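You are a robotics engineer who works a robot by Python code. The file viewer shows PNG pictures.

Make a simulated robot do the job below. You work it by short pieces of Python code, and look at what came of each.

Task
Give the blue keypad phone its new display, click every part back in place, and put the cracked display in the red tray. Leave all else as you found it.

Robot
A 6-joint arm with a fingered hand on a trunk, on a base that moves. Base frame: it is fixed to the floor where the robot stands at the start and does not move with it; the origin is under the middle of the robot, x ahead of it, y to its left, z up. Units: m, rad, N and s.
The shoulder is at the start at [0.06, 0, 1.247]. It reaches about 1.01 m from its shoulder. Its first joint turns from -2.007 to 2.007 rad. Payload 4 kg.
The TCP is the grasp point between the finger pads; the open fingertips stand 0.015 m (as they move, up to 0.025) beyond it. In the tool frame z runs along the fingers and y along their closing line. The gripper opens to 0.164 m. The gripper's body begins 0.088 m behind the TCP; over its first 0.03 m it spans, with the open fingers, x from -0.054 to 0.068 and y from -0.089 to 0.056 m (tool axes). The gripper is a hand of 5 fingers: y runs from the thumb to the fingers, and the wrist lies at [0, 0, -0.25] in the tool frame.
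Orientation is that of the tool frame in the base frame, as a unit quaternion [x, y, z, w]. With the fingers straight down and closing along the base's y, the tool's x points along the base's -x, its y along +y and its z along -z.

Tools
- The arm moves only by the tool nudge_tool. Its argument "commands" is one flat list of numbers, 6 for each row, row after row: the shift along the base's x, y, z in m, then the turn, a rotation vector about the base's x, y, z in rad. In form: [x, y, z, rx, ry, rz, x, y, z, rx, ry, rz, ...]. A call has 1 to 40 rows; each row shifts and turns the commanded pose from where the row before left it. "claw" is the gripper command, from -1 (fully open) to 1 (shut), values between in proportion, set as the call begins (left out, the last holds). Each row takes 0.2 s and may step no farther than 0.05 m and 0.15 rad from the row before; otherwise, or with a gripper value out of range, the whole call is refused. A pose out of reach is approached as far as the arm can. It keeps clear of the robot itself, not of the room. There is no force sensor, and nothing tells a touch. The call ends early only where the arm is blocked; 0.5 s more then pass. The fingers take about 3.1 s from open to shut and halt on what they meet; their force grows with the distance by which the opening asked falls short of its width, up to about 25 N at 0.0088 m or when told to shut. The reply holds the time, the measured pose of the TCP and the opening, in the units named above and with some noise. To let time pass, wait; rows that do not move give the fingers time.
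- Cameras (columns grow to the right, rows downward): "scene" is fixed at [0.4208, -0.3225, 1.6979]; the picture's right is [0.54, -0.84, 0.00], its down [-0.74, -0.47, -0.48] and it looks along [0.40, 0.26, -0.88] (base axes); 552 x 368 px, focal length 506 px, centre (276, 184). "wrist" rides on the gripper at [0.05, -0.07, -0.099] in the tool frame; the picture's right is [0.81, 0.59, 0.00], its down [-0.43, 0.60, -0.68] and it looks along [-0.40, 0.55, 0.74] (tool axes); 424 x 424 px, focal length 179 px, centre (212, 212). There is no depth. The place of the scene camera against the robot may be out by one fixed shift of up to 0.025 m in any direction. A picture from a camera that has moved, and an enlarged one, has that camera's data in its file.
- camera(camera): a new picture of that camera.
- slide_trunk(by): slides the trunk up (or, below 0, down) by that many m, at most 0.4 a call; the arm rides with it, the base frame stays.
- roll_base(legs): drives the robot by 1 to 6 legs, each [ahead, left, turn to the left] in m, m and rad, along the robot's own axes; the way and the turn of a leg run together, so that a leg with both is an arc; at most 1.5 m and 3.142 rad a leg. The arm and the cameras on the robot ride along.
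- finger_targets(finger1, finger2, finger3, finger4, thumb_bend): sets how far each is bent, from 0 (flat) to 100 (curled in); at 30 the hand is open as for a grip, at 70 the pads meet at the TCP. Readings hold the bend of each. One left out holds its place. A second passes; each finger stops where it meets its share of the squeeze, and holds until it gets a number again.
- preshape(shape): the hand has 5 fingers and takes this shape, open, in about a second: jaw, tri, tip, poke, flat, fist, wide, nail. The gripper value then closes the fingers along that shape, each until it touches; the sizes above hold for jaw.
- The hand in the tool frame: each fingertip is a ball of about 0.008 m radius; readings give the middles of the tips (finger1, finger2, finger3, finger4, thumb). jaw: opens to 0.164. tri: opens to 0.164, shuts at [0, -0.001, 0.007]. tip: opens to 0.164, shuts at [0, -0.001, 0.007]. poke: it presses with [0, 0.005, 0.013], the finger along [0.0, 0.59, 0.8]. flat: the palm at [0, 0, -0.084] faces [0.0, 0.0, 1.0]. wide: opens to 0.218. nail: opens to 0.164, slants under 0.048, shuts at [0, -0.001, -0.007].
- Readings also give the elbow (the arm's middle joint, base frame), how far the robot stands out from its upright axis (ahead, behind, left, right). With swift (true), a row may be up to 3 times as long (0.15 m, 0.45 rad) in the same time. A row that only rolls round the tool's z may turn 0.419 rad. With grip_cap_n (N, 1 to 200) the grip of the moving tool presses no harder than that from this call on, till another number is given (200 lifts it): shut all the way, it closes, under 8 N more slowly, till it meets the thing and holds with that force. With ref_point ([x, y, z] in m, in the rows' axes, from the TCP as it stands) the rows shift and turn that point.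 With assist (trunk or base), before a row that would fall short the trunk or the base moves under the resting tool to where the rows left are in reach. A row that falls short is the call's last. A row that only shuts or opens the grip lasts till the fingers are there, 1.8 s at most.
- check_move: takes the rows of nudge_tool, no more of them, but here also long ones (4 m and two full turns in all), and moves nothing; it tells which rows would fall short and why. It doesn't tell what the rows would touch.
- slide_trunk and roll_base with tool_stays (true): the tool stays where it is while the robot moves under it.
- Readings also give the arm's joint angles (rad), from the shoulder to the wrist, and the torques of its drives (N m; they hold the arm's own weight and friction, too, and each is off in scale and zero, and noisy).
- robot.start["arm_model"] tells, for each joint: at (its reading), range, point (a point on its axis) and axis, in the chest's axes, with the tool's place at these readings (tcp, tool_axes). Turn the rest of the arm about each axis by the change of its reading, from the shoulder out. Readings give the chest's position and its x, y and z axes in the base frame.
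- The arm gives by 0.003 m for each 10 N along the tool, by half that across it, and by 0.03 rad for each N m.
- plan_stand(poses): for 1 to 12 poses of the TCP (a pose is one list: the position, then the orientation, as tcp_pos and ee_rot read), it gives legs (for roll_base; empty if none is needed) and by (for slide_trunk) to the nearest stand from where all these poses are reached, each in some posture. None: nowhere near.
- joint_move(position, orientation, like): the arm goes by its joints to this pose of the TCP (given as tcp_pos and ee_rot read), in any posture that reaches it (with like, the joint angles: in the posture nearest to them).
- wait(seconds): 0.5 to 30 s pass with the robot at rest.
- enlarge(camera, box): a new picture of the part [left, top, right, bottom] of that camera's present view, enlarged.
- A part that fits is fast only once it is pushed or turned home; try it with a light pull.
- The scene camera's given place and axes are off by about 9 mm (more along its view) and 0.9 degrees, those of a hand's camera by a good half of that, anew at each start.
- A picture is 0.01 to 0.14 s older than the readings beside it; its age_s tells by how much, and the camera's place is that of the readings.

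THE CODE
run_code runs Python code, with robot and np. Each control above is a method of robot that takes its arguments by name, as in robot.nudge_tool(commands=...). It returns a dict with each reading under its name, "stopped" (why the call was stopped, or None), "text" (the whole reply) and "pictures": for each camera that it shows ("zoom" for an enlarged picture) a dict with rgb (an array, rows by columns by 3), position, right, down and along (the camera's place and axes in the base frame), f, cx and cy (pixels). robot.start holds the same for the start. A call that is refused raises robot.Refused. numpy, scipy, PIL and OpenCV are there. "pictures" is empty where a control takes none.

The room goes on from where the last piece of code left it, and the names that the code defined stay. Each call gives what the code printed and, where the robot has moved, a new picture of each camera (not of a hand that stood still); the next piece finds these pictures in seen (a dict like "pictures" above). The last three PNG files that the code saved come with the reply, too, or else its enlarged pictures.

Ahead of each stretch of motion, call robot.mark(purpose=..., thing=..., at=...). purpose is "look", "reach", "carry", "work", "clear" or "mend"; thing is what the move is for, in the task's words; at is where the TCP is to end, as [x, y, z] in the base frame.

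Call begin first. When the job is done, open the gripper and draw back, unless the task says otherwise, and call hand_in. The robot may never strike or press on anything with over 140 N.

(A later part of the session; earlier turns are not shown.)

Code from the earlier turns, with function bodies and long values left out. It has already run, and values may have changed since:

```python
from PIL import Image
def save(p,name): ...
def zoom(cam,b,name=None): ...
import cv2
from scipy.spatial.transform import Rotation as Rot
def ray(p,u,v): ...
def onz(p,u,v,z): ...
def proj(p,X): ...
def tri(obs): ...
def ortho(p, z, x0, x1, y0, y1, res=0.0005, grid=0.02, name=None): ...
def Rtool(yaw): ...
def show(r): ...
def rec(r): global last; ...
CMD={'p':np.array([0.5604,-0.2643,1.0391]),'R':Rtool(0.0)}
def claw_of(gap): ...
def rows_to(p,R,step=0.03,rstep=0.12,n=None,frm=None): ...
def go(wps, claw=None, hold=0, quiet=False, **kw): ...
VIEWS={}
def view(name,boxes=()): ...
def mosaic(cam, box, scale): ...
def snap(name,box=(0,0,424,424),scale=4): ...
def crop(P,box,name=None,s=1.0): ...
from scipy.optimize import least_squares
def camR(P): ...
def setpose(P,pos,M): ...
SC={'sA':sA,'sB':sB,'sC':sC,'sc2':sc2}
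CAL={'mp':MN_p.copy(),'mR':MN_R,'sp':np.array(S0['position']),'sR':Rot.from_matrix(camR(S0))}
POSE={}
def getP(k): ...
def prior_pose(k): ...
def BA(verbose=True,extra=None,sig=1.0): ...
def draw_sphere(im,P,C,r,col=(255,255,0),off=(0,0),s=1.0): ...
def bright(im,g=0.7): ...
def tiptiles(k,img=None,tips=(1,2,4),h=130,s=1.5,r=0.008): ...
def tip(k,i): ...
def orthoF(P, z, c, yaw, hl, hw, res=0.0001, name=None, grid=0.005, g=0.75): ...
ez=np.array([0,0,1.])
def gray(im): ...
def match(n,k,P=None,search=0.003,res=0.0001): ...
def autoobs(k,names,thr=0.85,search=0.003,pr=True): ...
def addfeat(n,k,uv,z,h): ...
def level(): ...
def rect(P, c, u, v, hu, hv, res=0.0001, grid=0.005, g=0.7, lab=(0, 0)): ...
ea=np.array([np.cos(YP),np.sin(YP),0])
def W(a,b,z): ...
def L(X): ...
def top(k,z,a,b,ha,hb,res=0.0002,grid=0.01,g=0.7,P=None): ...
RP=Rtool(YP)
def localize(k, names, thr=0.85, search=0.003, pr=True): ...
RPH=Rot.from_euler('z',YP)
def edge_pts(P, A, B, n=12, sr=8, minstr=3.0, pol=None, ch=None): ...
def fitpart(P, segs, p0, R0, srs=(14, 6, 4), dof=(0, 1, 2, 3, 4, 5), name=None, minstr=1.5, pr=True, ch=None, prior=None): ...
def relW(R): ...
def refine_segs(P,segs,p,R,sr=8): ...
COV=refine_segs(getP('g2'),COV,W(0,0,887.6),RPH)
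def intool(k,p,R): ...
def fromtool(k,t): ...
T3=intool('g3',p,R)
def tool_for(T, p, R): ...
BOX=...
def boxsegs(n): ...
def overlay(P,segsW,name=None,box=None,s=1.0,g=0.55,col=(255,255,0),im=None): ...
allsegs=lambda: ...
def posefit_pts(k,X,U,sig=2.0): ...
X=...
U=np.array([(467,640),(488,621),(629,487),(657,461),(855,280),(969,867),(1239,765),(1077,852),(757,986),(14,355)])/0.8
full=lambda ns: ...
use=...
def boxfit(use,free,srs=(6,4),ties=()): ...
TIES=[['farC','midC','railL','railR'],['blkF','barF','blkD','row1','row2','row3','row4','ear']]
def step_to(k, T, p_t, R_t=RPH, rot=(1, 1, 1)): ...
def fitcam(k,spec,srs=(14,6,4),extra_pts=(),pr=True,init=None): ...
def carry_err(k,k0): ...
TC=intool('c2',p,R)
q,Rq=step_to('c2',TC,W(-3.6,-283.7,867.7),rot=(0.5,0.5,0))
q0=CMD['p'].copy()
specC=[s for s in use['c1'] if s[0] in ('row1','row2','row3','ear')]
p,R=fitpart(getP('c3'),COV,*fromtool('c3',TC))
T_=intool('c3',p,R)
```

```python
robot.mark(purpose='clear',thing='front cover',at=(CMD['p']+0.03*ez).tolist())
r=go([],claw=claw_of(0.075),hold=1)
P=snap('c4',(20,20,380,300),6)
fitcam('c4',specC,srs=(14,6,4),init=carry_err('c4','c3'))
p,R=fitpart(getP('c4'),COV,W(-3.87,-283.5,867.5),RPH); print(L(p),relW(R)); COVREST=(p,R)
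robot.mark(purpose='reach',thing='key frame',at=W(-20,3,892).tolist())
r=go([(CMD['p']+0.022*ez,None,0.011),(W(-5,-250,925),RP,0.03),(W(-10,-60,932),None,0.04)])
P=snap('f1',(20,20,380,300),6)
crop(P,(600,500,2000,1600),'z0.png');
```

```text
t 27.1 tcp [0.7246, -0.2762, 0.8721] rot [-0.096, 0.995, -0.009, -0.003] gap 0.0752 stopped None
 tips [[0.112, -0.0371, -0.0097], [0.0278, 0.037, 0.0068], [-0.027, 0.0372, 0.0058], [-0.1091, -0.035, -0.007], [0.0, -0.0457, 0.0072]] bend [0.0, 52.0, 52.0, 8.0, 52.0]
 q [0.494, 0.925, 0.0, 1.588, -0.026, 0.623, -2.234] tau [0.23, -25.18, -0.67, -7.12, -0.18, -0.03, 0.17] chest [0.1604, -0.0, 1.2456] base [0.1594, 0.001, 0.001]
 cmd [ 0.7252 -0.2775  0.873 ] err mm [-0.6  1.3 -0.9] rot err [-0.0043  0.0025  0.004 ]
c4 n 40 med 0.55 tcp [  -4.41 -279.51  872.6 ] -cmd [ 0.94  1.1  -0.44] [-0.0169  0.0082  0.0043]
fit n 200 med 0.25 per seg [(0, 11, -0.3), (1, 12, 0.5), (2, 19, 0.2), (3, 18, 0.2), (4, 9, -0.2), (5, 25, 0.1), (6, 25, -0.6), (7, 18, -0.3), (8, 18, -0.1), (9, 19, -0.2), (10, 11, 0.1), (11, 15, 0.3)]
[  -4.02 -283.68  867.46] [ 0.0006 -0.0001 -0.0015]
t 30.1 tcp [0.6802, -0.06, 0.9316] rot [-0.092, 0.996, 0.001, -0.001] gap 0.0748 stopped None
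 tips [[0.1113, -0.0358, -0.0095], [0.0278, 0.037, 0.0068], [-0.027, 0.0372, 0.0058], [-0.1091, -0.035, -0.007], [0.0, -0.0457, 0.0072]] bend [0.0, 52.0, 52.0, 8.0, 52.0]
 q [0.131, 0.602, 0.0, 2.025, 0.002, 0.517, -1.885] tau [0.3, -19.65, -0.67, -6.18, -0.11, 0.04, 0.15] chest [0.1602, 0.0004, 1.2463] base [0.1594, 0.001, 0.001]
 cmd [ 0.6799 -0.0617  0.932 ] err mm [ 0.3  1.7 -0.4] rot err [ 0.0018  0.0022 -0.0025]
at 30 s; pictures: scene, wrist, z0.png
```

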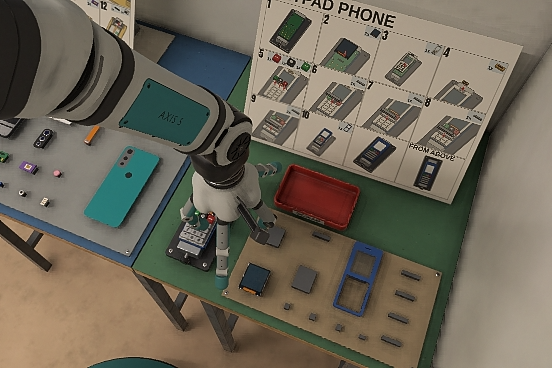

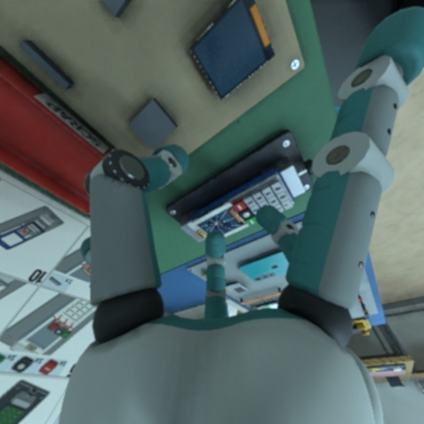

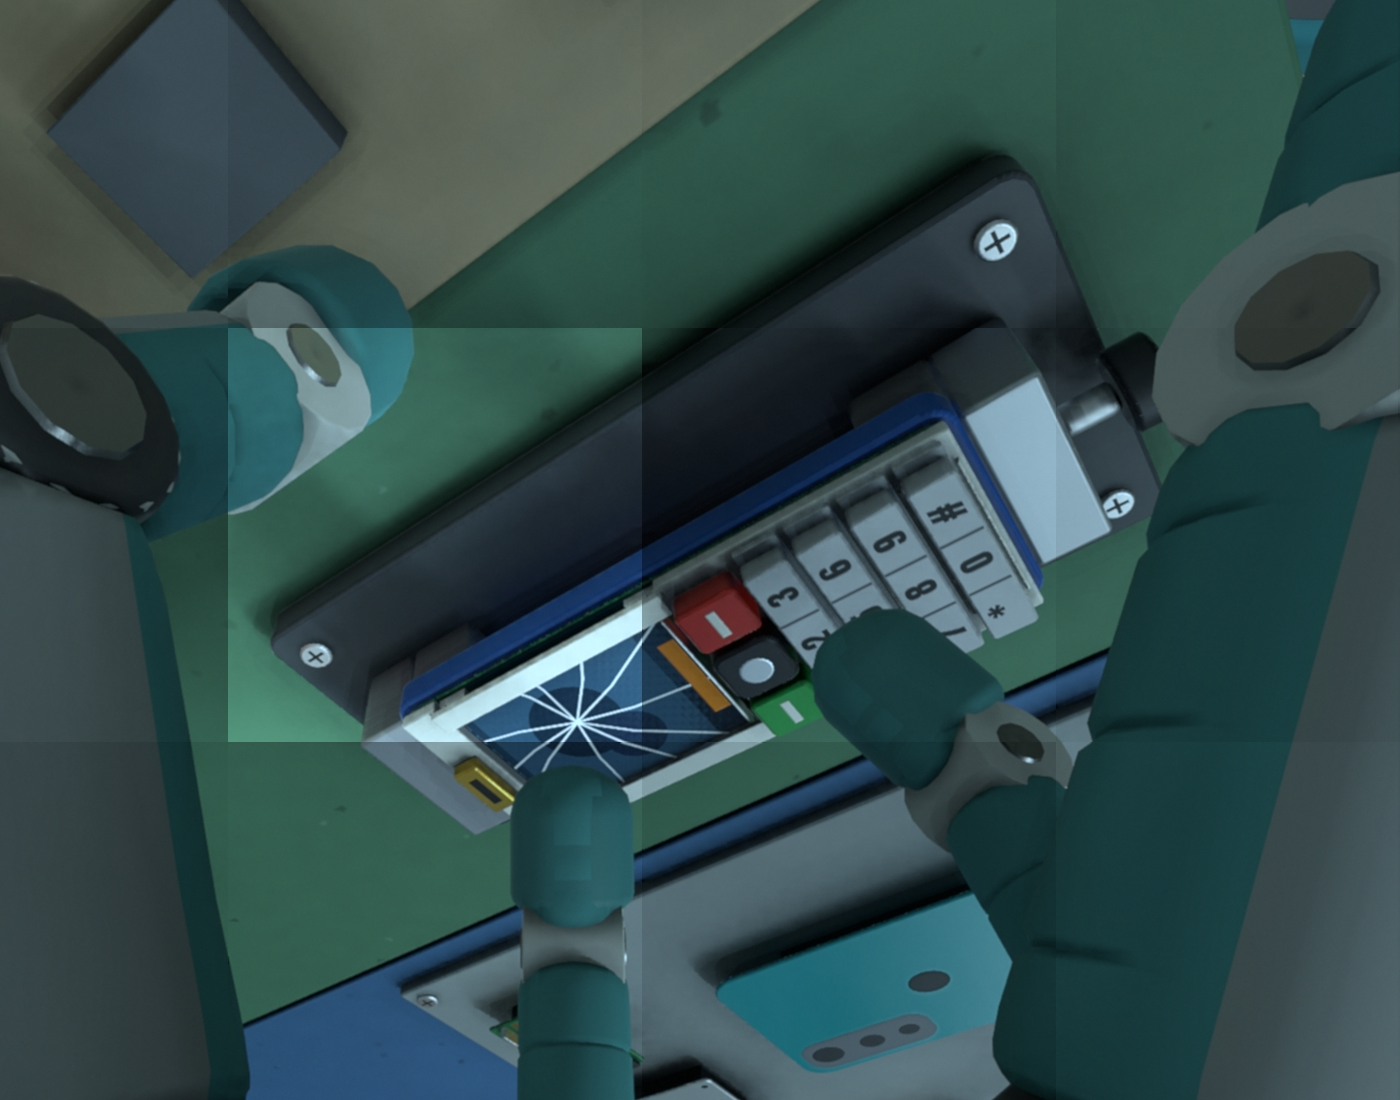

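```python
localize('f1',['H1','H2','H3','M1','red','black','crack','k3','k6','k9','k8','kh','k0','ks'])
r=go([(W(0,-8,922),None,0.03),(W(6,3,914),None,0.02)])
P=snap('f2',(20,20,380,300),6)
localize('f2',['H1','H2','M2','red','green','black','crack','k1','k2','k3','k5','k6','k7','k9','k8','kh','k0','ks'])
crop(P,(600,400,2000,1400),'z0.png')
Image.fromarray(np.hstack([top(k,884.5,0,0,66,34,0.000125,0.005,0.8) for k in ['f2','f1']])).save('z1.png')
```

```text
f1 H1:0.99 H2:0.95 H3:0.94 M1:0.99 red:1.00 black:0.99 crack:0.96 k3:0.87 k6:0.99 k9:0.99 k8:0.98 kh:0.99 k0:0.99 ks:0.90
f1 tcp [ -9.88 -58.35 931.77] -cmd [-0.19  1.65 -0.23] rot vs RP (a,b,z) [ 0.0019  0.0028 -0.0033] res {'H1': [0.1, -0.3], 'H2': [0.2, -0.2], 'H3': [0.0, 0.1], 'M1': [0.3, 0.1], 'red': [-0.1, 0.0], 'black': [-0.1, 0.1], 'crack': [0.2, -0.1], 'k3': [-0.2, -0.0], 'k6': [-0.0, 0.1], 'k9': [-0.0, 0.1], 'k8': [-0.0, 0.1], 'kh': [-0.0, 0.0], 'k0': [-0.1, -0.0], 'ks': [-0.2, 0.1]}
t 31.0 tcp [0.6838, 0.0045, 0.9136] rot [-0.091, 0.996, -0.001, -0.003] gap 0.0748 stopped None
 tips [[0.1113, -0.0358, -0.0095], [0.0278, 0.037, 0.0068], [-0.027, 0.0372, 0.0058], [-0.1091, -0.035, -0.007], [0.0, -0.0457, 0.0072]] bend [0.0, 52.0, 52.0, 8.0, 52.0]
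 q [-0.009, 0.646, 0.0, 2.016, -0.002, 0.483, -1.742] tau [-0.59, -19.75, -0.84, -5.5, -0.09, -0.05, 0.07] chest [0.1601, 0.001, 1.247] base [0.1595, 0.001, 0.001]
 cmd [0.6839 0.0032 0.914 ] err mm [-0.1  1.3 -0.4] rot err [-0.0026  0.0058 -0.0045]
f2 H1:0.97 red:1.00 green:0.99 black:0.99 crack:0.98 k1:0.99 k2:0.99 k3:0.86 k5:1.00 k6:1.00 k7:1.00 k9:1.00 k8:0.99 kh:1.00 k0:1.00 ks:0.98
f2 tcp [  6.04   4.95 913.99] -cmd [-0.32  1.92 -0.01] rot vs RP (a,b,z) [-0.001   0.0051 -0.0028] res {'H1': [0.0, 0.1], 'red': [0.0, -0.0], 'green': [-0.0, 0.1], 'black': [0.1, 0.3], 'crack': [0.3, 0.2], 'k1': [-0.1, 0.1], 'k2': [0.1, 0.0], 'k3': [-0.2, 0.1], 'k5': [-0.0, -0.0], 'k6': [-0.1, -0.0], 'k7': [0.1, -0.1], 'k9': [-0.0, -0.1], 'k8': [-0.1, 0.0], 'kh': [0.1, -0.3], 'k0': [-0.0, -0.1], 'ks': [-0.1, -0.1]}
at 31 s; pictures: scene, wrist, z0.png, z1.png
```

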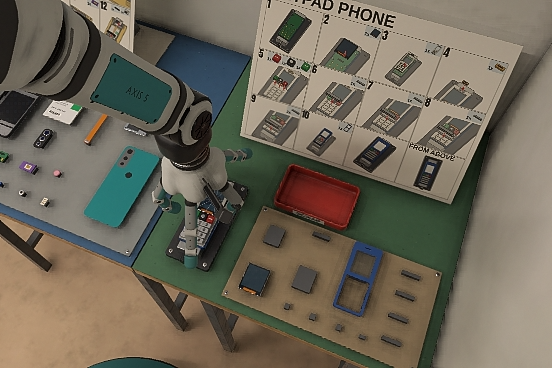

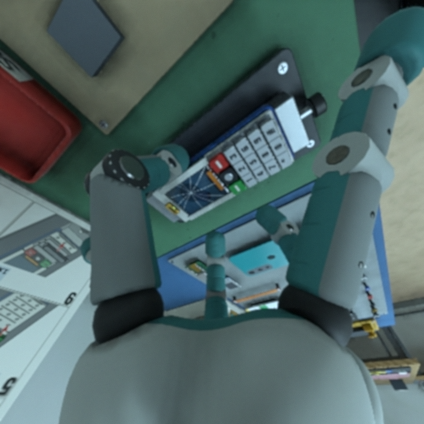

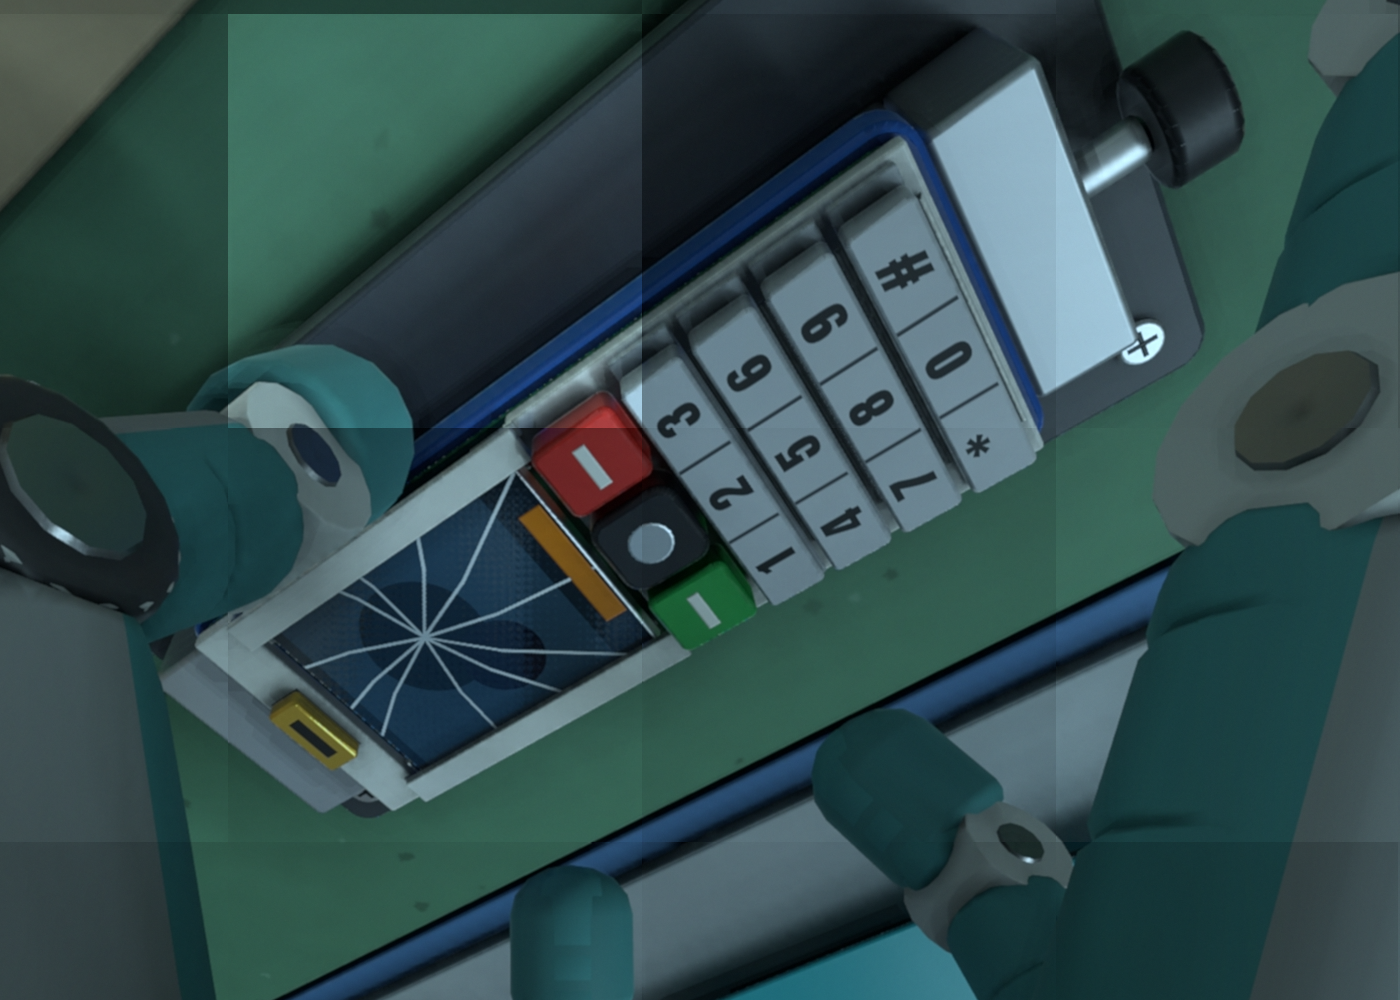

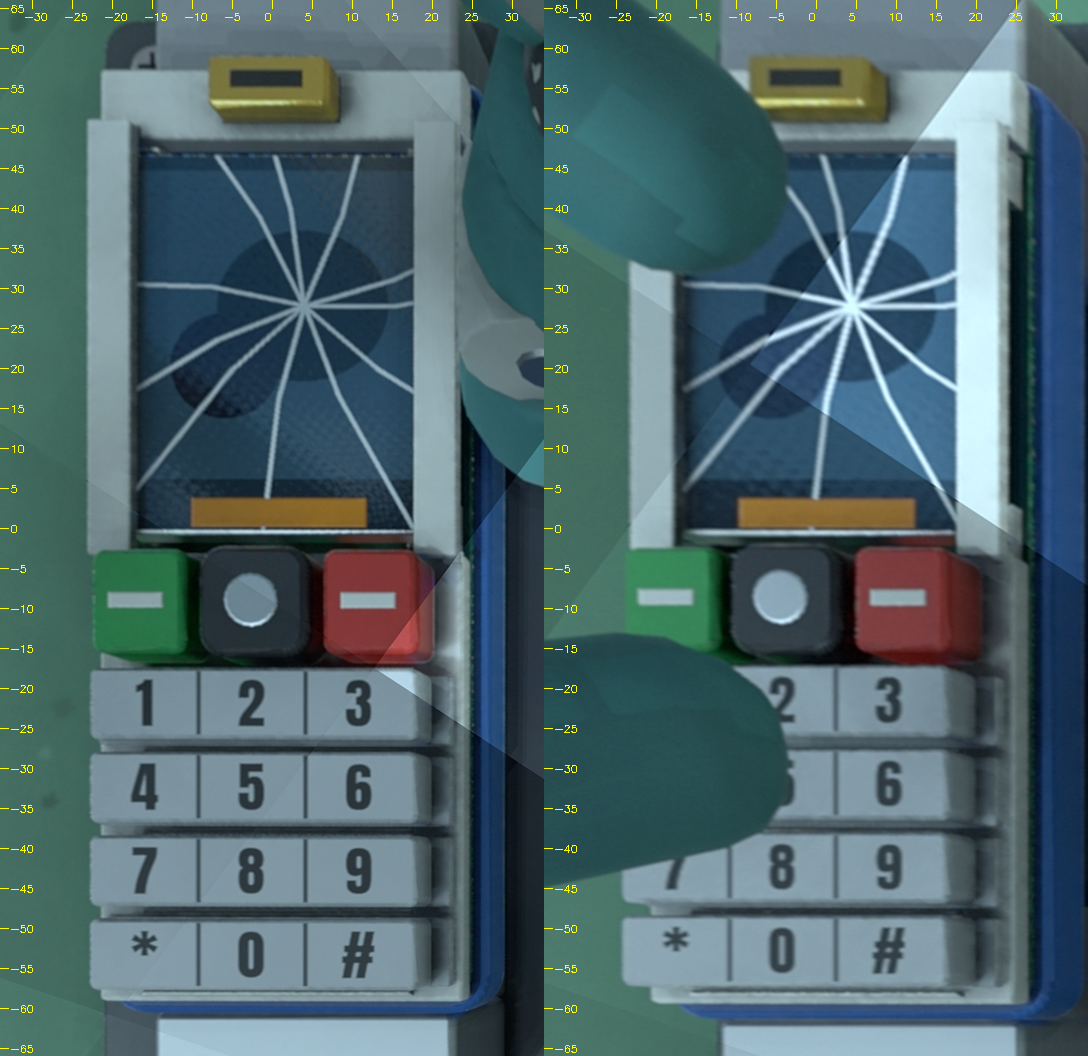

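```python
ims=[rect(getP('f1'),W(a,-23,882),ea,ez,0.035,0.010,0.00005,0.002,0.8,(a,882)) for a in (30,-30)]
Image.fromarray(np.vstack(ims)).save('z0.png')
for z in (884,884.5,885):
    print(z)
    for k in ('f1','f2'):
        refine_segs(getP(k),[((3,23,0),(28,23,0)),((3,-17.5,0),(45,-17.5,0))],W(0,0,z),RPH,sr=6)
for z in (881,881.5,882):
    print(z)
    for k in ('f1','f2'):
        refine_segs(getP(k),[((-58.5,22.8,0),(-57.5,22.8,0))],W(0,0,z),RPH,sr=8)
```

```text
884
[ 3. 23.  0.] [28. 23.  0.] 16 [23.84 23.84 23.84]
[  3.  -17.5   0. ] [ 45.  -17.5   0. ] 16 [-17.09 -17.08 -17.06]
[ 3. 23.  0.] [28. 23.  0.] 16 [23.47 23.48 23.48]
[  3.  -17.5   0. ] [ 45.  -17.5   0. ] 16 [-17.49 -17.47 -17.45]
884.5
[ 3. 23.  0.] [28. 23.  0.] 16 [23.3  23.31 23.31]
[  3.  -17.5   0. ] [ 45.  -17.5   0. ] 16 [-17.48 -17.47 -17.46]
[ 3. 23.  0.] [28. 23.  0.] 16 [23.11 23.12 23.12]
[  3.  -17.5   0. ] [ 45.  -17.5   0. ] 16 [-17.7  -17.67 -17.65]
885
[ 3. 23.  0.] [28. 23.  0.] 16 [22.77 22.78 22.78]
[  3.  -17.5   0. ] [ 45.  -17.5   0. ] 16 [-17.87 -17.86 -17.85]
[ 3. 23.  0.] [28. 23.  0.] 16 [22.75 22.76 22.77]
[  3.  -17.5   0. ] [ 45.  -17.5   0. ] 16 [-17.9  -17.88 -17.86]
881
[-58.5  22.8   0. ] [-57.5  22.8   0. ] 16 [24.29 24.3  24.3 ]
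[-58.5  22.8   0. ] [-57.5  22.8   0. ] 16 [23.86 23.86 23.87]
881.5
[-58.5  22.8   0. ] [-57.5  22.8   0. ] 16 [23.77 23.78 23.78]
[-58.5  22.8   0. ] [-57.5  22.8   0. ] 15 [23.51 23.51 23.52]
882
[-58.5  22.8   0. ] [-57.5  22.8   0. ] 16 [23.24 23.25 23.26]
[-58.5  22.8   0. ] [-57.5  22.8   0. ] 12 [23.16 23.16 23.16]
at 31 s; pictures: z0.png
```

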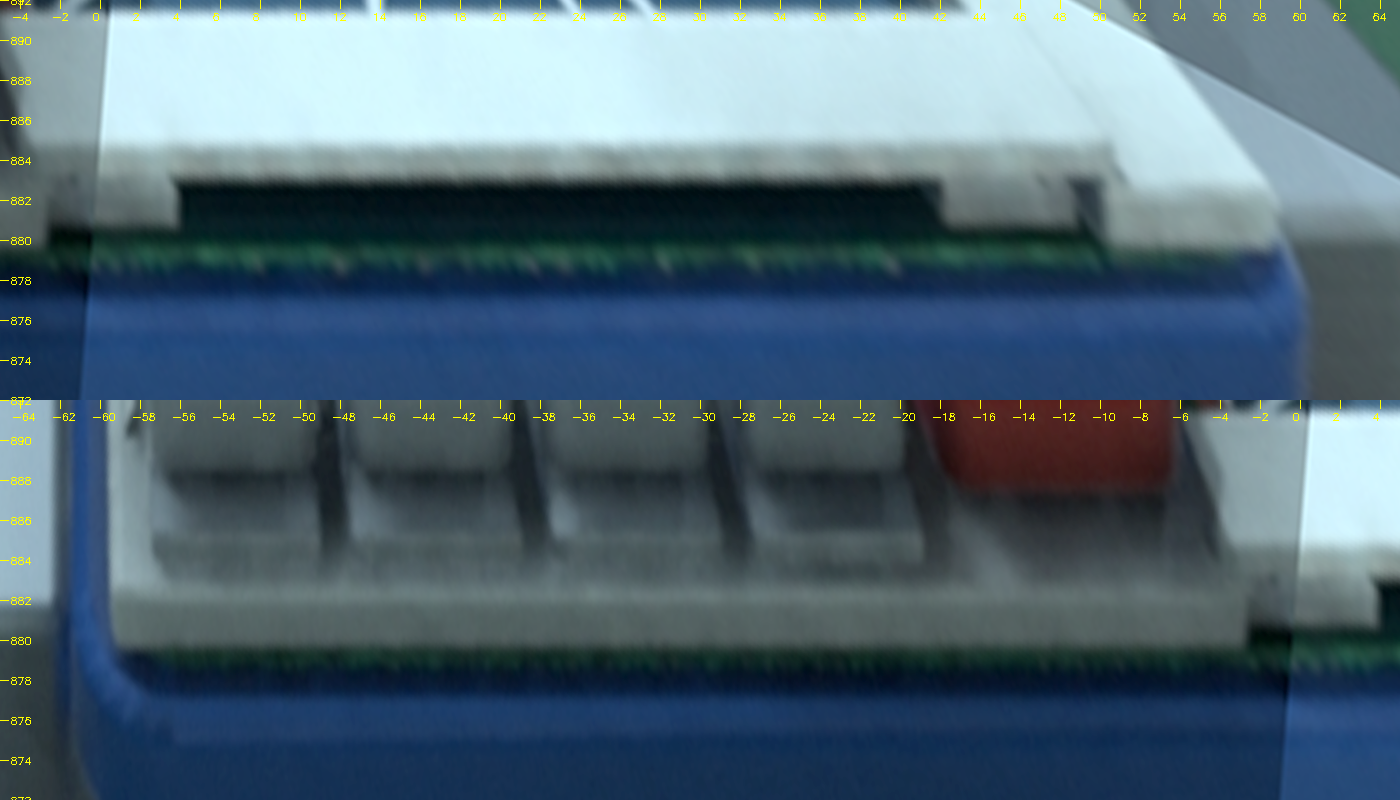

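```python
def tiles(items,h=110,s=2.0,g=0.6,cols=4,step=20):
    out=[]
    for k,u,v in items:
        P=VIEWS[k] if k in VIEWS else SC[k];x0,y0=int(u-h),int(v-h)
        M=np.array([[s,0,-x0*s+0.5*s-0.5],[0,s,-y0*s+0.5*s-0.5]])
        im=bright(cv2.warpAffine(P['rgb'],M,(int(2*h*s),int(2*h*s)),flags=cv2.INTER_CUBIC),g)
        for t in range((x0//step+1)*step,x0+2*h,step):
            c=int((t-x0)*s);cv2.line(im,(c,0),(c,6),(255,255,0),1)
            if t%(2*step)==0: cv2.putText(im,str(t),(c-14,17),0,0.35,(255,255,0),1)
        for t in range((y0//step+1)*step,y0+2*h,step):
            c=int((t-y0)*s);cv2.line(im,(0,c),(6,c),(255,255,0),1)
            if t%(2*step)==0: cv2.putText(im,str(t),(8,c+4),0,0.35,(255,255,0),1)
        cv2.putText(im,f'{k} {x0},{y0}',(int(h*s)-40,int(2*h*s)-5),0,0.45,(255,255,0),1);out.append(im)
    while len(out)%cols: out.append(np.zeros_like(out[0]))
    return np.vstack([np.hstack(out[i:i+cols]) for i in range(0,len(out),cols)])
Image.fromarray(tiles([('v3',1560,1210),('v3',1172,1380),('v3',910,870),('g1',1230,1010),('g1',940,1150),('g1',720,700)],h=150,s=1.6,cols=3)).save('z0.png')
```

```text
at 31 s; pictures: z0.png
```

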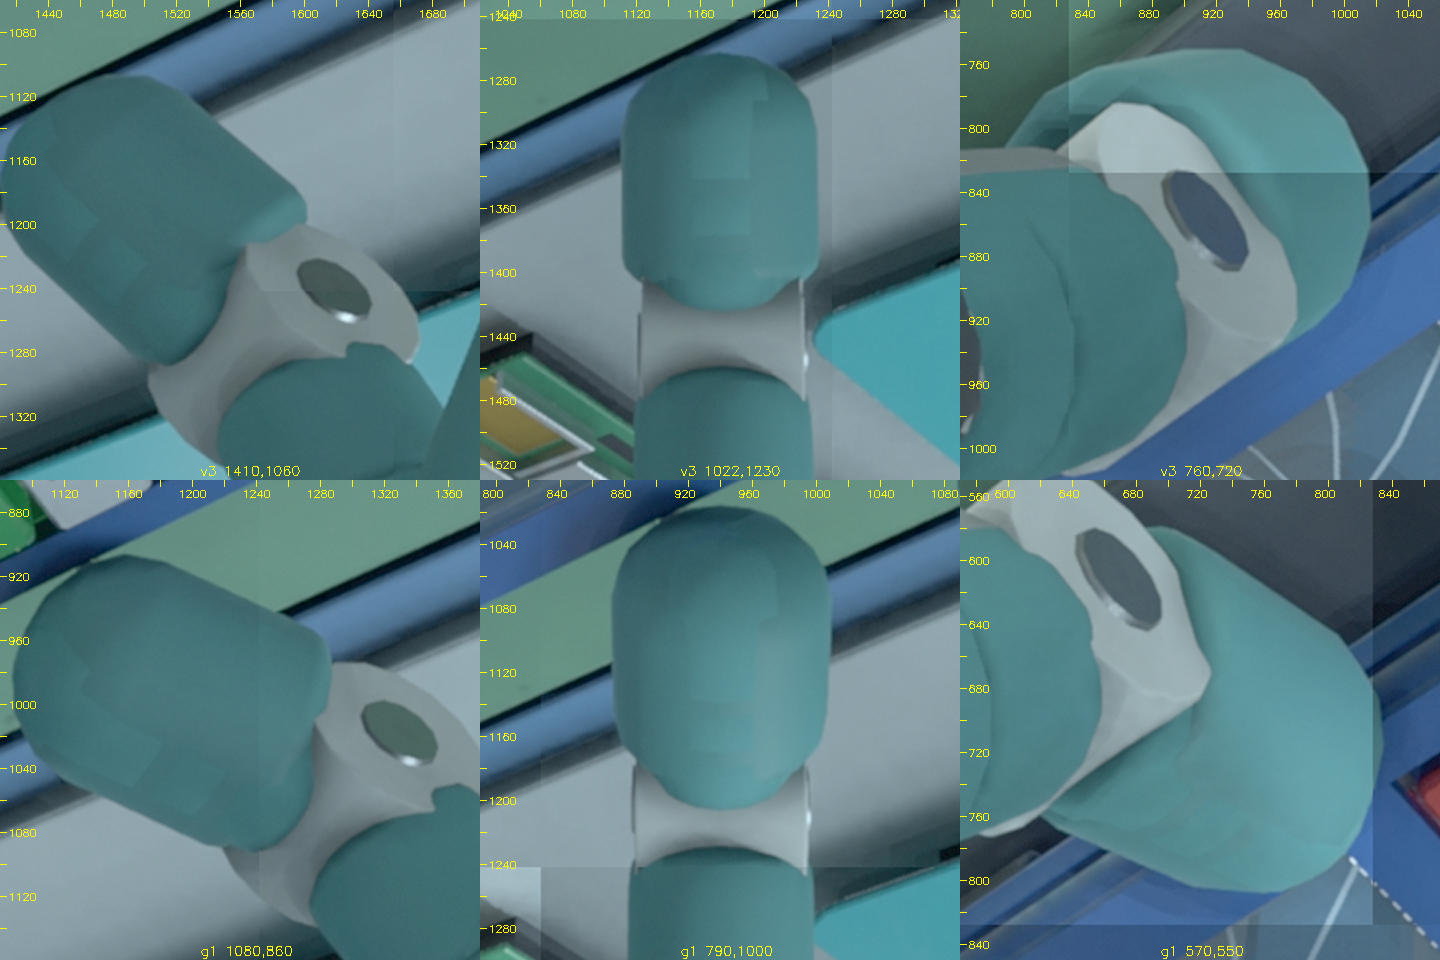

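```python
def tl(x0,y0,c,r_,pts): return np.array([(x0+(x-480*c)/1.6,y0+(y-480*r_)/1.6) for x,y in pts])
FD=[('v3',1,tl(1410,1060,0,0,[(335,288)]),tl(1410,1060,0,0,[(270,168),(215,118),(160,78),(112,73),(45,105),(5,170),(2,205),(20,245),(100,325)])),
('v3',2,tl(1022,1230,1,0,[(638,345),(808,345)]),tl(1022,1230,1,0,[(622,240),(622,150),(625,118),(645,85),(680,62),(720,53),(760,62),(795,85),(815,120),(818,150),(820,240)])),
('v3',4,tl(760,720,2,0,[(1210,220)]),np.zeros((0,2))),
('g1',1,tl(1080,860,0,1,[(401,731)]),tl(1080,860,0,1,[(290,623),(230,595),(160,562),(120,556),(60,585),(22,635),(13,680),(18,730),(50,762),(130,805),(200,836)])),
('g1',2,tl(790,1000,1,1,[(632,795),(809,795)]),tl(790,1000,1,1,[(614,680),(612,600),(625,560),(660,522),(720,505),(775,520),(815,560),(831,600),(830,680)])),
('g1',4,tl(570,550,2,1,[(1124,578)]),tl(570,550,2,1,[(1215,550),(1270,585),(1335,630),(1370,680),(1383,745),(1368,810),(1335,862),(1275,891),(1200,888),(1130,860)]))]
AZ={1:54,2:126,4:270}
mR0=CAL['mR']; mp0=CAL['mp'].copy()
def capfit(fix=None):
    def f(x,pr=False):
        cam=x[:3]*1e-3+mp0; M=(mR0*Rot.from_rotvec(x[3:6]*1e-3)).as_matrix(); a,b,c,t0,p_,q_,Ln,w,y0=x[6:15]
        res=[x[:3]/5,x[3:6]/3,[y0/0.3,(p_-2.3)/0.5,(q_-2.3)/0.5]]
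        for j,(k,i,pins,sil) in enumerate(FD):
            r_,z_,th,da=x[15+4*j:19+4*j]; az=np.radians(AZ[i])+da*1e-3
            er=np.array([np.cos(az),np.sin(az),0]);el=np.array([-np.sin(az),np.cos(az),0])
            d=-np.sin(th)*er+np.cos(th)*ez; n=np.cross(el,d); B=r_*er+z_*ez; D=B-Ln*d
            res+=[(B-tip(k,i)*1e3)/0.45,[da/4]]
            P=setpose(VIEWS[k],cam*1e3,M)
            uv=proj(P,np.array([D+w*el,D-w*el]))
            if len(pins)==2: uv=uv[np.argsort(uv[:,0])]; res.append(((uv-pins)/[1,2.5]).ravel())
            else: uv=uv[np.argmin([np.linalg.norm(D+s*w*el-cam*1e3) for s in (1,-1)])]; res.append((uv-pins[0])/1.2)
            for u,v in sil:
                o,dd=ray(P,u,v); s0=(B-o)@dd; X=o+np.outer(s0+np.linspace(-20,20,401),dd)-B
                xx,yy,tt=X@el,X@n-y0,X@d
                F=(((np.abs(xx/a)**p_+np.abs(yy/b)**p_)**(q_/p_)+(np.maximum(tt-t0,0)/c)**q_)**(1/q_))+np.maximum(-tt-16,0)
                res.append([(F.min()-1)*9/0.25])
            if pr: print(k,i,'ball',np.round(B,1),'read',tip(k,i)*1e3,'tilt',round(np.degrees(th),1))
        return np.concatenate([np.ravel(r_) for r_ in res])
    x0=[0]*6+[9.6,9,10,0,2.3,2.3,24,9,0]
    for k,i,_,_ in FD: T=tip(k,i)*1e3; x0+=[np.hypot(T[0],T[1]),T[2],0.2 if k=='v3' else 0.9,0]
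    s=least_squares(f,np.array(x0,float),loss='soft_l1',f_scale=2,diff_step=None); f(s.x,True)
    sd=np.sqrt(np.diag(np.linalg.pinv(s.jac.T@s.jac)))
    print('cost',s.cost,len(s.fun));print('cam',np.round(s.x[:6],2),'+-',np.round(sd[:6],2));print('a,b,c,t0,p,q,L,w,y0',np.round(s.x[6:15],2),'+-',np.round(sd[6:15],2))
    return s
sfit=capfit()
```

```text
code39:26: RuntimeWarning: divide by zero encountered in power
  F=(((np.abs(xx/a)**p_+np.abs(yy/b)**p_)**(q_/p_)+(np.maximum(tt-t0,0)/c)**q_)**(1/q_))+np.maximum(-tt-16,0)
v3 1 ball [26.9 36.9  7.5] read [27.6 37.3  7.1] tilt 36.0
v3 2 ball [-27.3  37.2   7.2] read [-27.5  36.9   7.4] tilt 24.2
v3 4 ball [ -0.2 -45.2   5.1] read [  0.1 -45.    5.6] tilt 22.2
g1 1 ball [17.2 24.1 -7. ] read [16.5 26.  -7. ] tilt 68.4
g1 2 ball [-17.4  24.7  -6.6] read [-16.6  24.9  -6.3] tilt 69.5
g1 4 ball [  0.1 -35.6  -4.1] read [ -0.3 -35.1  -4.9] tilt 58.4
cost 42.6437370587128 99
cam [ 1.73 -2.26 -4.06 -0.9   0.2   0.98] +- [0.94 1.35 2.07 2.91 2.68 2.44]
a,b,c,t0,p,q,L,w,y0 [10.25 10.42  9.77 -2.29  1.86  2.35 22.01  8.42  0.91] +- [0.19 0.53 1.26 1.58 0.11 0.29 1.08 0.16 0.38]
at 31 s; pictures: none, as the robot has not moved
```

```python
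Image.fromarray(tiles([('v1',1130,900),('v1',860,1020),('c1',1440,1190),('c1',1170,1290),('c4',1540,1210),('c4',1172,1380)],h=150,s=1.6,cols=3)).save('z0.png')
for k in ['v1','c1','c4']: print(VIEWS[k]['read']['fingertips'])
```

```text
[[0.1109, -0.0358, -0.0088], [0.0343, 0.0472, 0.0073], [-0.0344, 0.0474, 0.0069], [-0.1111, -0.0358, -0.0084], [0.0007, -0.0576, 0.006]]
[[0.0887, -0.0295, 0.0046], [0.0166, 0.0234, 0.0057], [-0.0175, 0.0234, 0.0064], [-0.0952, -0.0308, 0.003], [0.0004, -0.0375, 0.0063]]
[[0.112, -0.0371, -0.0097], [0.0278, 0.037, 0.0068], [-0.027, 0.0372, 0.0058], [-0.1091, -0.035, -0.007], [0.0, -0.0457, 0.0072]]
at 31 s; pictures: z0.png
```

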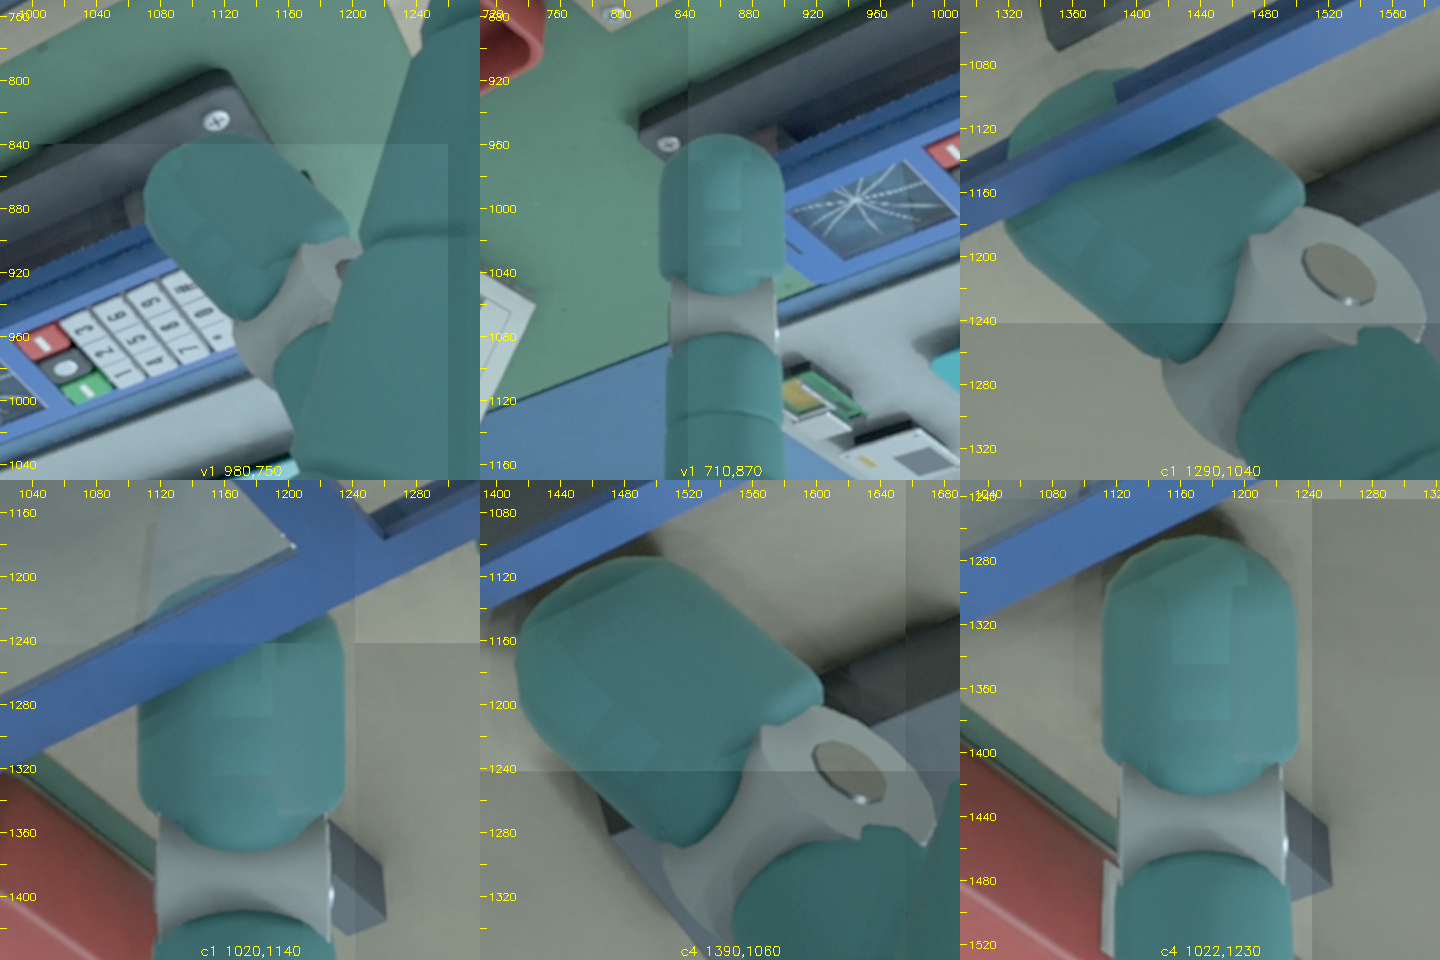

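```python
FD2=FD+[('v1',2,tl(710,870,1,0,[(669,322),(778,322)]),tl(710,870,1,0,[(659,250),(659,190),(664,170),(685,146),(720,133),(755,144),(776,165),(783,190),(785,250)])),
('c4',1,tl(1390,1060,1,1,[(851,770)]),tl(1390,1060,1,1,[(780,645),(720,592),(675,562),(630,557),(560,588),(520,640),(516,680),(535,725),(620,808)])),
('c4',2,tl(1022,1230,2,1,[(1117,826),(1286,826)]),tl(1022,1230,2,1,[(1102,720),(1102,630),(1106,598),(1126,566),(1160,543),(1200,535),(1240,543),(1275,567),(1294,600),(1298,630),(1299,720)])),
('c1',1,tl(1290,1040,2,0,[(1340,273)]),tl(1290,1040,2,0,[(1270,152),(1225,120),(1115,69),(1060,85),(1020,120),(1006,225),(1040,266),(1130,335)])),
('c1',2,tl(1020,1140,0,1,[(156,878),(333,878)]),tl(1020,1140,0,1,[(139,780),(138,720),(170,603),(215,577),(335,620),(345,670),(346,780)]))]
def capfit2(FD,ysig=0.3,camfix=None):
    keys=sorted(set((k if k!='c4' else 'v3',i==4) for k,i,_,_ in FD))
    def f(x,pr=False):
        cam=x[:3]*1e-3+mp0; M=(mR0*Rot.from_rotvec(x[3:6]*1e-3)).as_matrix(); a,b,c,t0,p_,q_,Ln,w,y0,tap=x[6:16]
        res=[x[:3]/6,x[3:6]/3,[y0/ysig,(p_-2.2)/0.3,(q_-2.2)/0.3,tap/0.1]]
        if camfix is not None: res.append([(x[2]-camfix)/0.01])
        for j,(k,i,pins,sil) in enumerate(FD):
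            g=keys.index((k if k!='c4' else 'v3',i==4)); r_,z_,th=x[16+3*g:19+3*g]; az=np.radians(AZ[i])+x[16+3*len(keys)+j]*1e-3
            er=np.array([np.cos(az),np.sin(az),0]);el=np.array([-np.sin(az),np.cos(az),0])
            d=-np.sin(th)*er+np.cos(th)*ez; n=np.cross(el,d); B=r_*er+z_*ez; D=B-Ln*d
            res+=[(B-tip(k,i)*1e3)/0.6,[x[16+3*len(keys)+j]/(5 if k in('c1','g1') else 1.5)]]
            P=setpose(VIEWS[k],cam*1e3,M)
            uv=proj(P,np.array([D+w*el,D-w*el]))
            if len(pins)==2: uv=uv[np.argsort(uv[:,0])]; res.append(((uv-pins)/[1,3]).ravel())
            else: uv=uv[np.argmin([np.linalg.norm(D+s*w*el-cam*1e3) for s in (1,-1)])]; res.append((uv-pins[0])/1.5)
            for u,v in sil:
                o,dd=ray(P,u,v); s0=(B-o)@dd; X=o+np.outer(s0+np.linspace(-20,20,401),dd)-B
                xx,yy,tt=X@el,X@n-y0,X@d; sc=1-tap*np.minimum(tt-t0,0)/10
                F=(((np.abs(xx/a/sc)**p_+np.abs(yy/b/sc)**p_+1e-9)**(q_/p_)+(np.maximum(tt-t0,1e-6)/c)**q_)**(1/q_))+np.maximum(-tt-14,0)
                res.append([(F.min()-1)*9/0.3])
            if pr: print(k,i,'ball',np.round(B,1),'read',tip(k,i)*1e3,'tilt',round(np.degrees(th),1))
        return np.concatenate([np.ravel(r_) for r_ in res])
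    x0=[0]*6+[9.6,9.6,10,-1,2.1,2.2,22,8.4,0,0]
    for k,th in keys: T=tip(k,4 if th else 1)*1e3; x0+=[np.hypot(T[0],T[1]),T[2],0.4 if k!='g1' else 1.1]
    x0+=[0]*len(FD)
    s=least_squares(f,np.array(x0,float),loss='soft_l1',f_scale=2); f(s.x,camfix is None)
    sd=np.sqrt(np.diag(np.linalg.pinv(s.jac.T@s.jac)))
    print('cost',s.cost,len(s.fun),'cam',np.round(s.x[:6],2),'+-',np.round(sd[:3],2));print('  a,b,c,t0,p,q,L,w,y0,tap',np.round(s.x[6:16],2))
    return s
sfit=capfit2(FD2)
for z in (0,-2,-4,-6): capfit2(FD2,camfix=z)
capfit2(FD2,ysig=2);
```

```text
v3 1 ball [27.  37.1  6.9] read [27.6 37.3  7.1] tilt 35.6
v3 2 ball [-26.9  37.1   6.9] read [-27.5  36.9   7.4] tilt 35.6
v3 4 ball [ -0.  -45.2   4.9] read [  0.1 -45.    5.6] tilt 20.6
g1 1 ball [17.2 24.6 -7.1] read [16.5 26.  -7. ] tilt 69.3
g1 2 ball [-17.2  24.6  -7.1] read [-16.6  24.9  -6.3] tilt 69.3
g1 4 ball [  0.1 -35.1  -4.1] read [ -0.3 -35.1  -4.9] tilt 58.1
v1 2 ball [-34.4  47.4   6.9] read [-34.4  47.4   6.9] tilt 22.7
c4 1 ball [27.  37.1  6.9] read [27.8 37.   6.8] tilt 35.6
c4 2 ball [-27.   37.1   6.9] read [-27.   37.2   5.8] tilt 35.6
c1 1 ball [17.6 24.   6.3] read [16.6 23.4  5.7] tilt 45.1
c1 2 ball [-17.6  24.    6.3] read [-17.5  23.4   6.4] tilt 45.1
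cost 53.40447155364987 180 cam [ 1.36 -1.36 -3.51  0.19  1.06  2.84] +- [0.82 1.14 1.78]
  a,b,c,t0,p,q,L,w,y0,tap [10.33 11.06 11.74 -4.19  1.8   2.54 21.74  8.5   1.19 -0.04]
cost 55.42021577283752 181 cam [ 0.07  0.45 -0.   -0.59  1.34  2.85] +- [0.48 0.64 0.01]
  a,b,c,t0,p,q,L,w,y0,tap [10.09 10.89 11.53 -3.01  1.78  2.57 20.05  8.29  1.1  -0.04]
code41:24: RuntimeWarning: invalid value encountered in power
  F=(((np.abs(xx/a/sc)**p_+np.abs(yy/b/sc)**p_+1e-9)**(q_/p_)+(np.maximum(tt-t0,1e-6)/c)**q_)**(1/q_))+np.maximum(-tt-14,0)
cost 53.764548683285334 181 cam [ 0.8  -0.57 -2.   -0.11  1.18  2.83] +- [0.49 0.65 0.01]
  a,b,c,t0,p,q,L,w,y0,tap [10.23 10.98 11.63 -3.66  1.79  2.55 21.01  8.41  1.14 -0.04]
cost 53.445090315836836 181 cam [ 1.54 -1.61 -4.    0.29  1.02  2.85] +- [0.49 0.67 0.01]
  a,b,c,t0,p,q,L,w,y0,tap [10.37 11.08 11.77 -4.35  1.8   2.53 21.98  8.52  1.2  -0.04]
cost 54.365482485759244 181 cam [ 2.3  -2.67 -6.    0.66  0.85  2.88] +- [0.5  0.68 0.01]
  a,b,c,t0,p,q,L,w,y0,tap [10.52 11.18 11.95 -5.06  1.82  2.52 22.93  8.65  1.27 -0.04]
v3 1 ball [26.9 37.   7. ] read [27.6 37.3  7.1] tilt 39.8
v3 2 ball [-26.9  37.    7. ] read [-27.5  36.9   7.4] tilt 39.8
v3 4 ball [ -0.  -45.2   5.2] read [  0.1 -45.    5.6] tilt 24.0
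g1 1 ball [17.5 25.  -7.4] read [16.5 26.  -7. ] tilt 72.8
g1 2 ball [-17.5  25.   -7.4] read [-16.6  24.9  -6.3] tilt 72.8
g1 4 ball [  0.1 -35.3  -4.4] read [ -0.3 -35.1  -4.9] tilt 63.1
v1 2 ball [-34.3  47.2   7.2] read [-34.4  47.4   6.9] tilt 28.4
c4 1 ball [26.9 37.   7. ] read [27.8 37.   6.8] tilt 39.8
c4 2 ball [-26.9  37.    7. ] read [-27.   37.2   5.8] tilt 39.8
c1 1 ball [17.5 23.9  6.2] read [16.6 23.4  5.7] tilt 49.1
c1 2 ball [-17.5  23.9   6.2] read [-17.5  23.4   6.4] tilt 49.1
cost 44.94132829639267 180 cam [ 2.36 -2.88 -4.07  0.03  1.23  2.75] +- [0.85 1.19 1.82]
  a,b,c,t0,p,q,L,w,y0,tap [10.54 10.63 12.37 -4.17  1.9   2.54 21.57  8.67  2.52 -0.03]
at 31 s; pictures: none, as the robot has not moved
```

```python
import warnings; warnings.filterwarnings('ignore')
keys=sorted(set((k if k!='c4' else 'v3',i==4) for k,i,_,_ in FD2))
p,R=fitpart(getP('c1'),COV,*fromtool('c1',T3),pr=False); TC1=intool('c1',p,R)
def render_cmp(x,k,i,box,T,s=1.6):
    cam=x[:3]+mp0*1e3; M=(mR0*Rot.from_rotvec(x[3:6]*1e-3)).as_matrix(); a,b,c,t0,p_,q_,Ln,w,y0,tap=x[6:16]
    j=[n for n,e in enumerate(FD2) if e[0]==k and e[1]==i][0]; g=keys.index((k,i==4)); r_,z_,th=x[16+3*g:19+3*g]; az=np.radians(AZ[i])+x[16+3*len(keys)+j]*1e-3
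    er=np.array([np.cos(az),np.sin(az),0]);el=np.array([-np.sin(az),np.cos(az),0]); d=-np.sin(th)*er+np.cos(th)*ez; n=np.cross(el,d); B=r_*er+z_*ez
    P=VIEWS[k]; U,V=np.meshgrid(np.arange(box[0],box[2],1.0)+.5,np.arange(box[1],box[3],1.0)+.5)
    dc=np.stack([(U-P['cx'])/P['f'],(V-P['cy'])/P['f'],np.ones_like(U)],-1); dc/=np.linalg.norm(dc,axis=-1,keepdims=True)
    d1=dc@M.T; d2=T[1].inv().apply(mR0.apply(dc.reshape(-1,3))).reshape(dc.shape); o2=T[1].inv().apply(mp0-T[0])*1e3
    out=np.zeros(U.shape,np.uint8); s0=np.linalg.norm(B-cam)
    for t in np.arange(s0-25,s0+20,0.15):
        X=cam+d1*t-B; xx,yy,tt=X@el,X@n-y0,X@d; sc=1-tap*np.minimum(tt-t0,0)/10
        inc=((np.abs(xx/a/sc)**p_+np.abs(yy/b/sc)**p_)**(q_/p_)+(np.maximum(tt-t0,0)/c)**q_<1)&(tt>-14)
        Y=o2+d2*t; top_=(Y[...,1]<25.1)&(Y[...,1]>20.6)&(Y[...,2]<0)&(Y[...,2]>-1.4); sk=(Y[...,1]<25.1)&(Y[...,1]>23.7)&(Y[...,2]<0)&(Y[...,2]>-7.6)
        out[(out==0)&top_]=2; out[(out==0)&sk]=3; out[(out==0)&inc]=1
    im=np.array([[130,130,110],[60,130,130],[90,130,200],[40,60,100]],np.uint8)[out]
    return cv2.resize(im,None,fx=s,fy=s,interpolation=cv2.INTER_NEAREST)
import io,contextlib
bx=(1290,1040,1490,1240); ims=[cv2.resize(bright(VIEWS['c1']['rgb'][bx[1]:bx[3],bx[0]:bx[2]],0.6),None,fx=1.6,fy=1.6,interpolation=cv2.INTER_CUBIC)]
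FITS={}
for z in (-1,-3,-4.5,-6,-7.5):
    with contextlib.redirect_stdout(io.StringIO()): FITS[z]=capfit2(FD2,ysig=1.0,camfix=z)
    print(z,np.round(FITS[z].x[:3],2),FITS[z].cost)
    ims.append(render_cmp(FITS[z].x,'c1',1,bx,TC1))
Image.fromarray(np.vstack([np.hstack(ims[:3]),np.hstack(ims[3:])])).save('z0.png')
```

```text
-1 [ 1.06 -1.04 -1.  ] 47.93896291711687
-3 [ 1.82 -2.11 -3.  ] 46.67377109330039
-4.5 [ 2.39 -2.9  -4.5 ] 46.56543536700387
-6 [ 2.96 -3.7  -6.  ] 47.129779860587625
-7.5 [ 1.95 -2.17 -7.49] 137.0621798840611
at 31 s; pictures: z0.png
```

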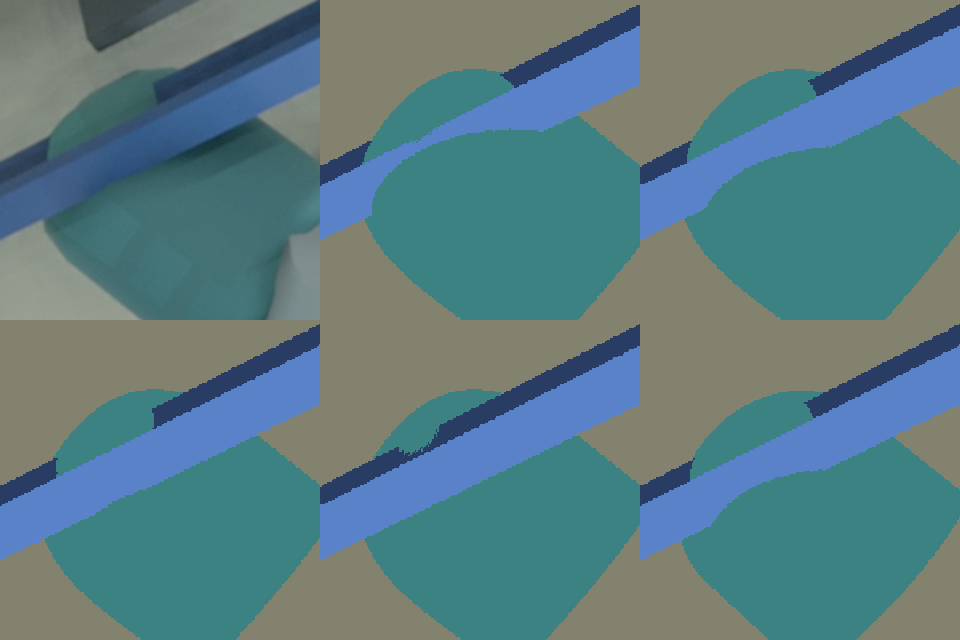

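```python
DT=np.array([-2.3,2.8,4.3])*1e-3
def tipsW(k,read=None):
    p,R=POSE[k]; T=np.array((read or VIEWS[k]['read'])['fingertips'])
    return np.array([L(p+R.apply(t+DT)) for t in T])
def cmd_for(k,p_t): return VIEWS[k]['cmd'][0]+(p_t-POSE[k][0])
# frame's outline while seated, in its own frame (origin: phone centre, z of the rails' top)
FRM=[((3,22.8,0),(48,22.8,0)),((3,17.8,0),(46,17.8,0)),((3,-17.8,0),(45,-17.8,0)),((-59,-20,-2.7),(-59,20,-2.7))]
q=cmd_for('f2',W(19,0.4,895.8))
robot.mark(purpose='reach',thing='key frame',at=q.tolist())
r=go([(np.array([q[0],q[1],q[2]+0.008]),None,0.018),(q,None,0.004)])
r=go([],claw=1,hold=1,grip_cap_n=15)
P=snap('f3',(60,60,380,300),6)
KEYS=['red','green','black','k1','k2','k3','k5','k6','k7','k9','k8','kh','k0','ks']
localize('f3',['H1','H2','M2','crack']+KEYS,pr=False); print(L(POSE['f3'][0])); print(tipsW('f3'))
crop(P,(300,0,1800,1200),'z0.png');
```

```text
t 32.0 tcp [0.696, 0.0032, 0.8964] rot [-0.091, 0.996, 0.0, -0.002] gap 0.0748 stopped None
 tips [[0.1113, -0.0358, -0.0095], [0.0278, 0.037, 0.0068], [-0.027, 0.0372, 0.0058], [-0.1091, -0.035, -0.007], [0.0, -0.0457, 0.0072]] bend [0.0, 52.0, 52.0, 8.0, 52.0]
 q [-0.003, 0.709, 0.0, 1.96, 0.002, 0.475, -1.752] tau [-0.38, -20.5, -0.62, -5.89, -0.18, -0.01, 0.22] chest [0.16, 0.001, 1.247] base [0.1594, 0.001, 0.001]
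 cmd [0.6975 0.0011 0.8958] err mm [-1.5  2.1  0.6] rot err [-0.0004  0.004  -0.0045]
t 33.7 tcp [0.6961, 0.0031, 0.8962] rot [-0.092, 0.996, 0.0, -0.002] gap 0.049 stopped None
 tips [[0.1084, -0.0351, -0.0052], [0.0166, 0.0258, 0.0058], [-0.0172, 0.0265, 0.0054], [-0.1087, -0.0346, -0.0058], [-0.0002, -0.0308, 0.0055]] bend [9.0, 59.0, 59.0, 9.0, 58.0]
 q [-0.003, 0.71, 0.0, 1.958, 0.002, 0.475, -1.752] tau [0.06, -21.22, -0.69, -5.16, -0.14, -0.07, 0.16] chest [0.16, 0.0008, 1.2469] base [0.1594, 0.001, 0.001]
 cmd [0.6975 0.0011 0.8958] err mm [-1.4  2.   0.4] rot err [-0.0004  0.004  -0.0025]
[ 18.7    0.32 895.84]
[[-87.48 -31.71 897.13]
 [  4.43  28.96 885.83]
 [ 38.23  29.58 886.09]
 [129.62 -31.76 896.88]
 [ 21.09 -27.68 886.01]]
at 34 s; pictures: scene, wrist, z0.png
```

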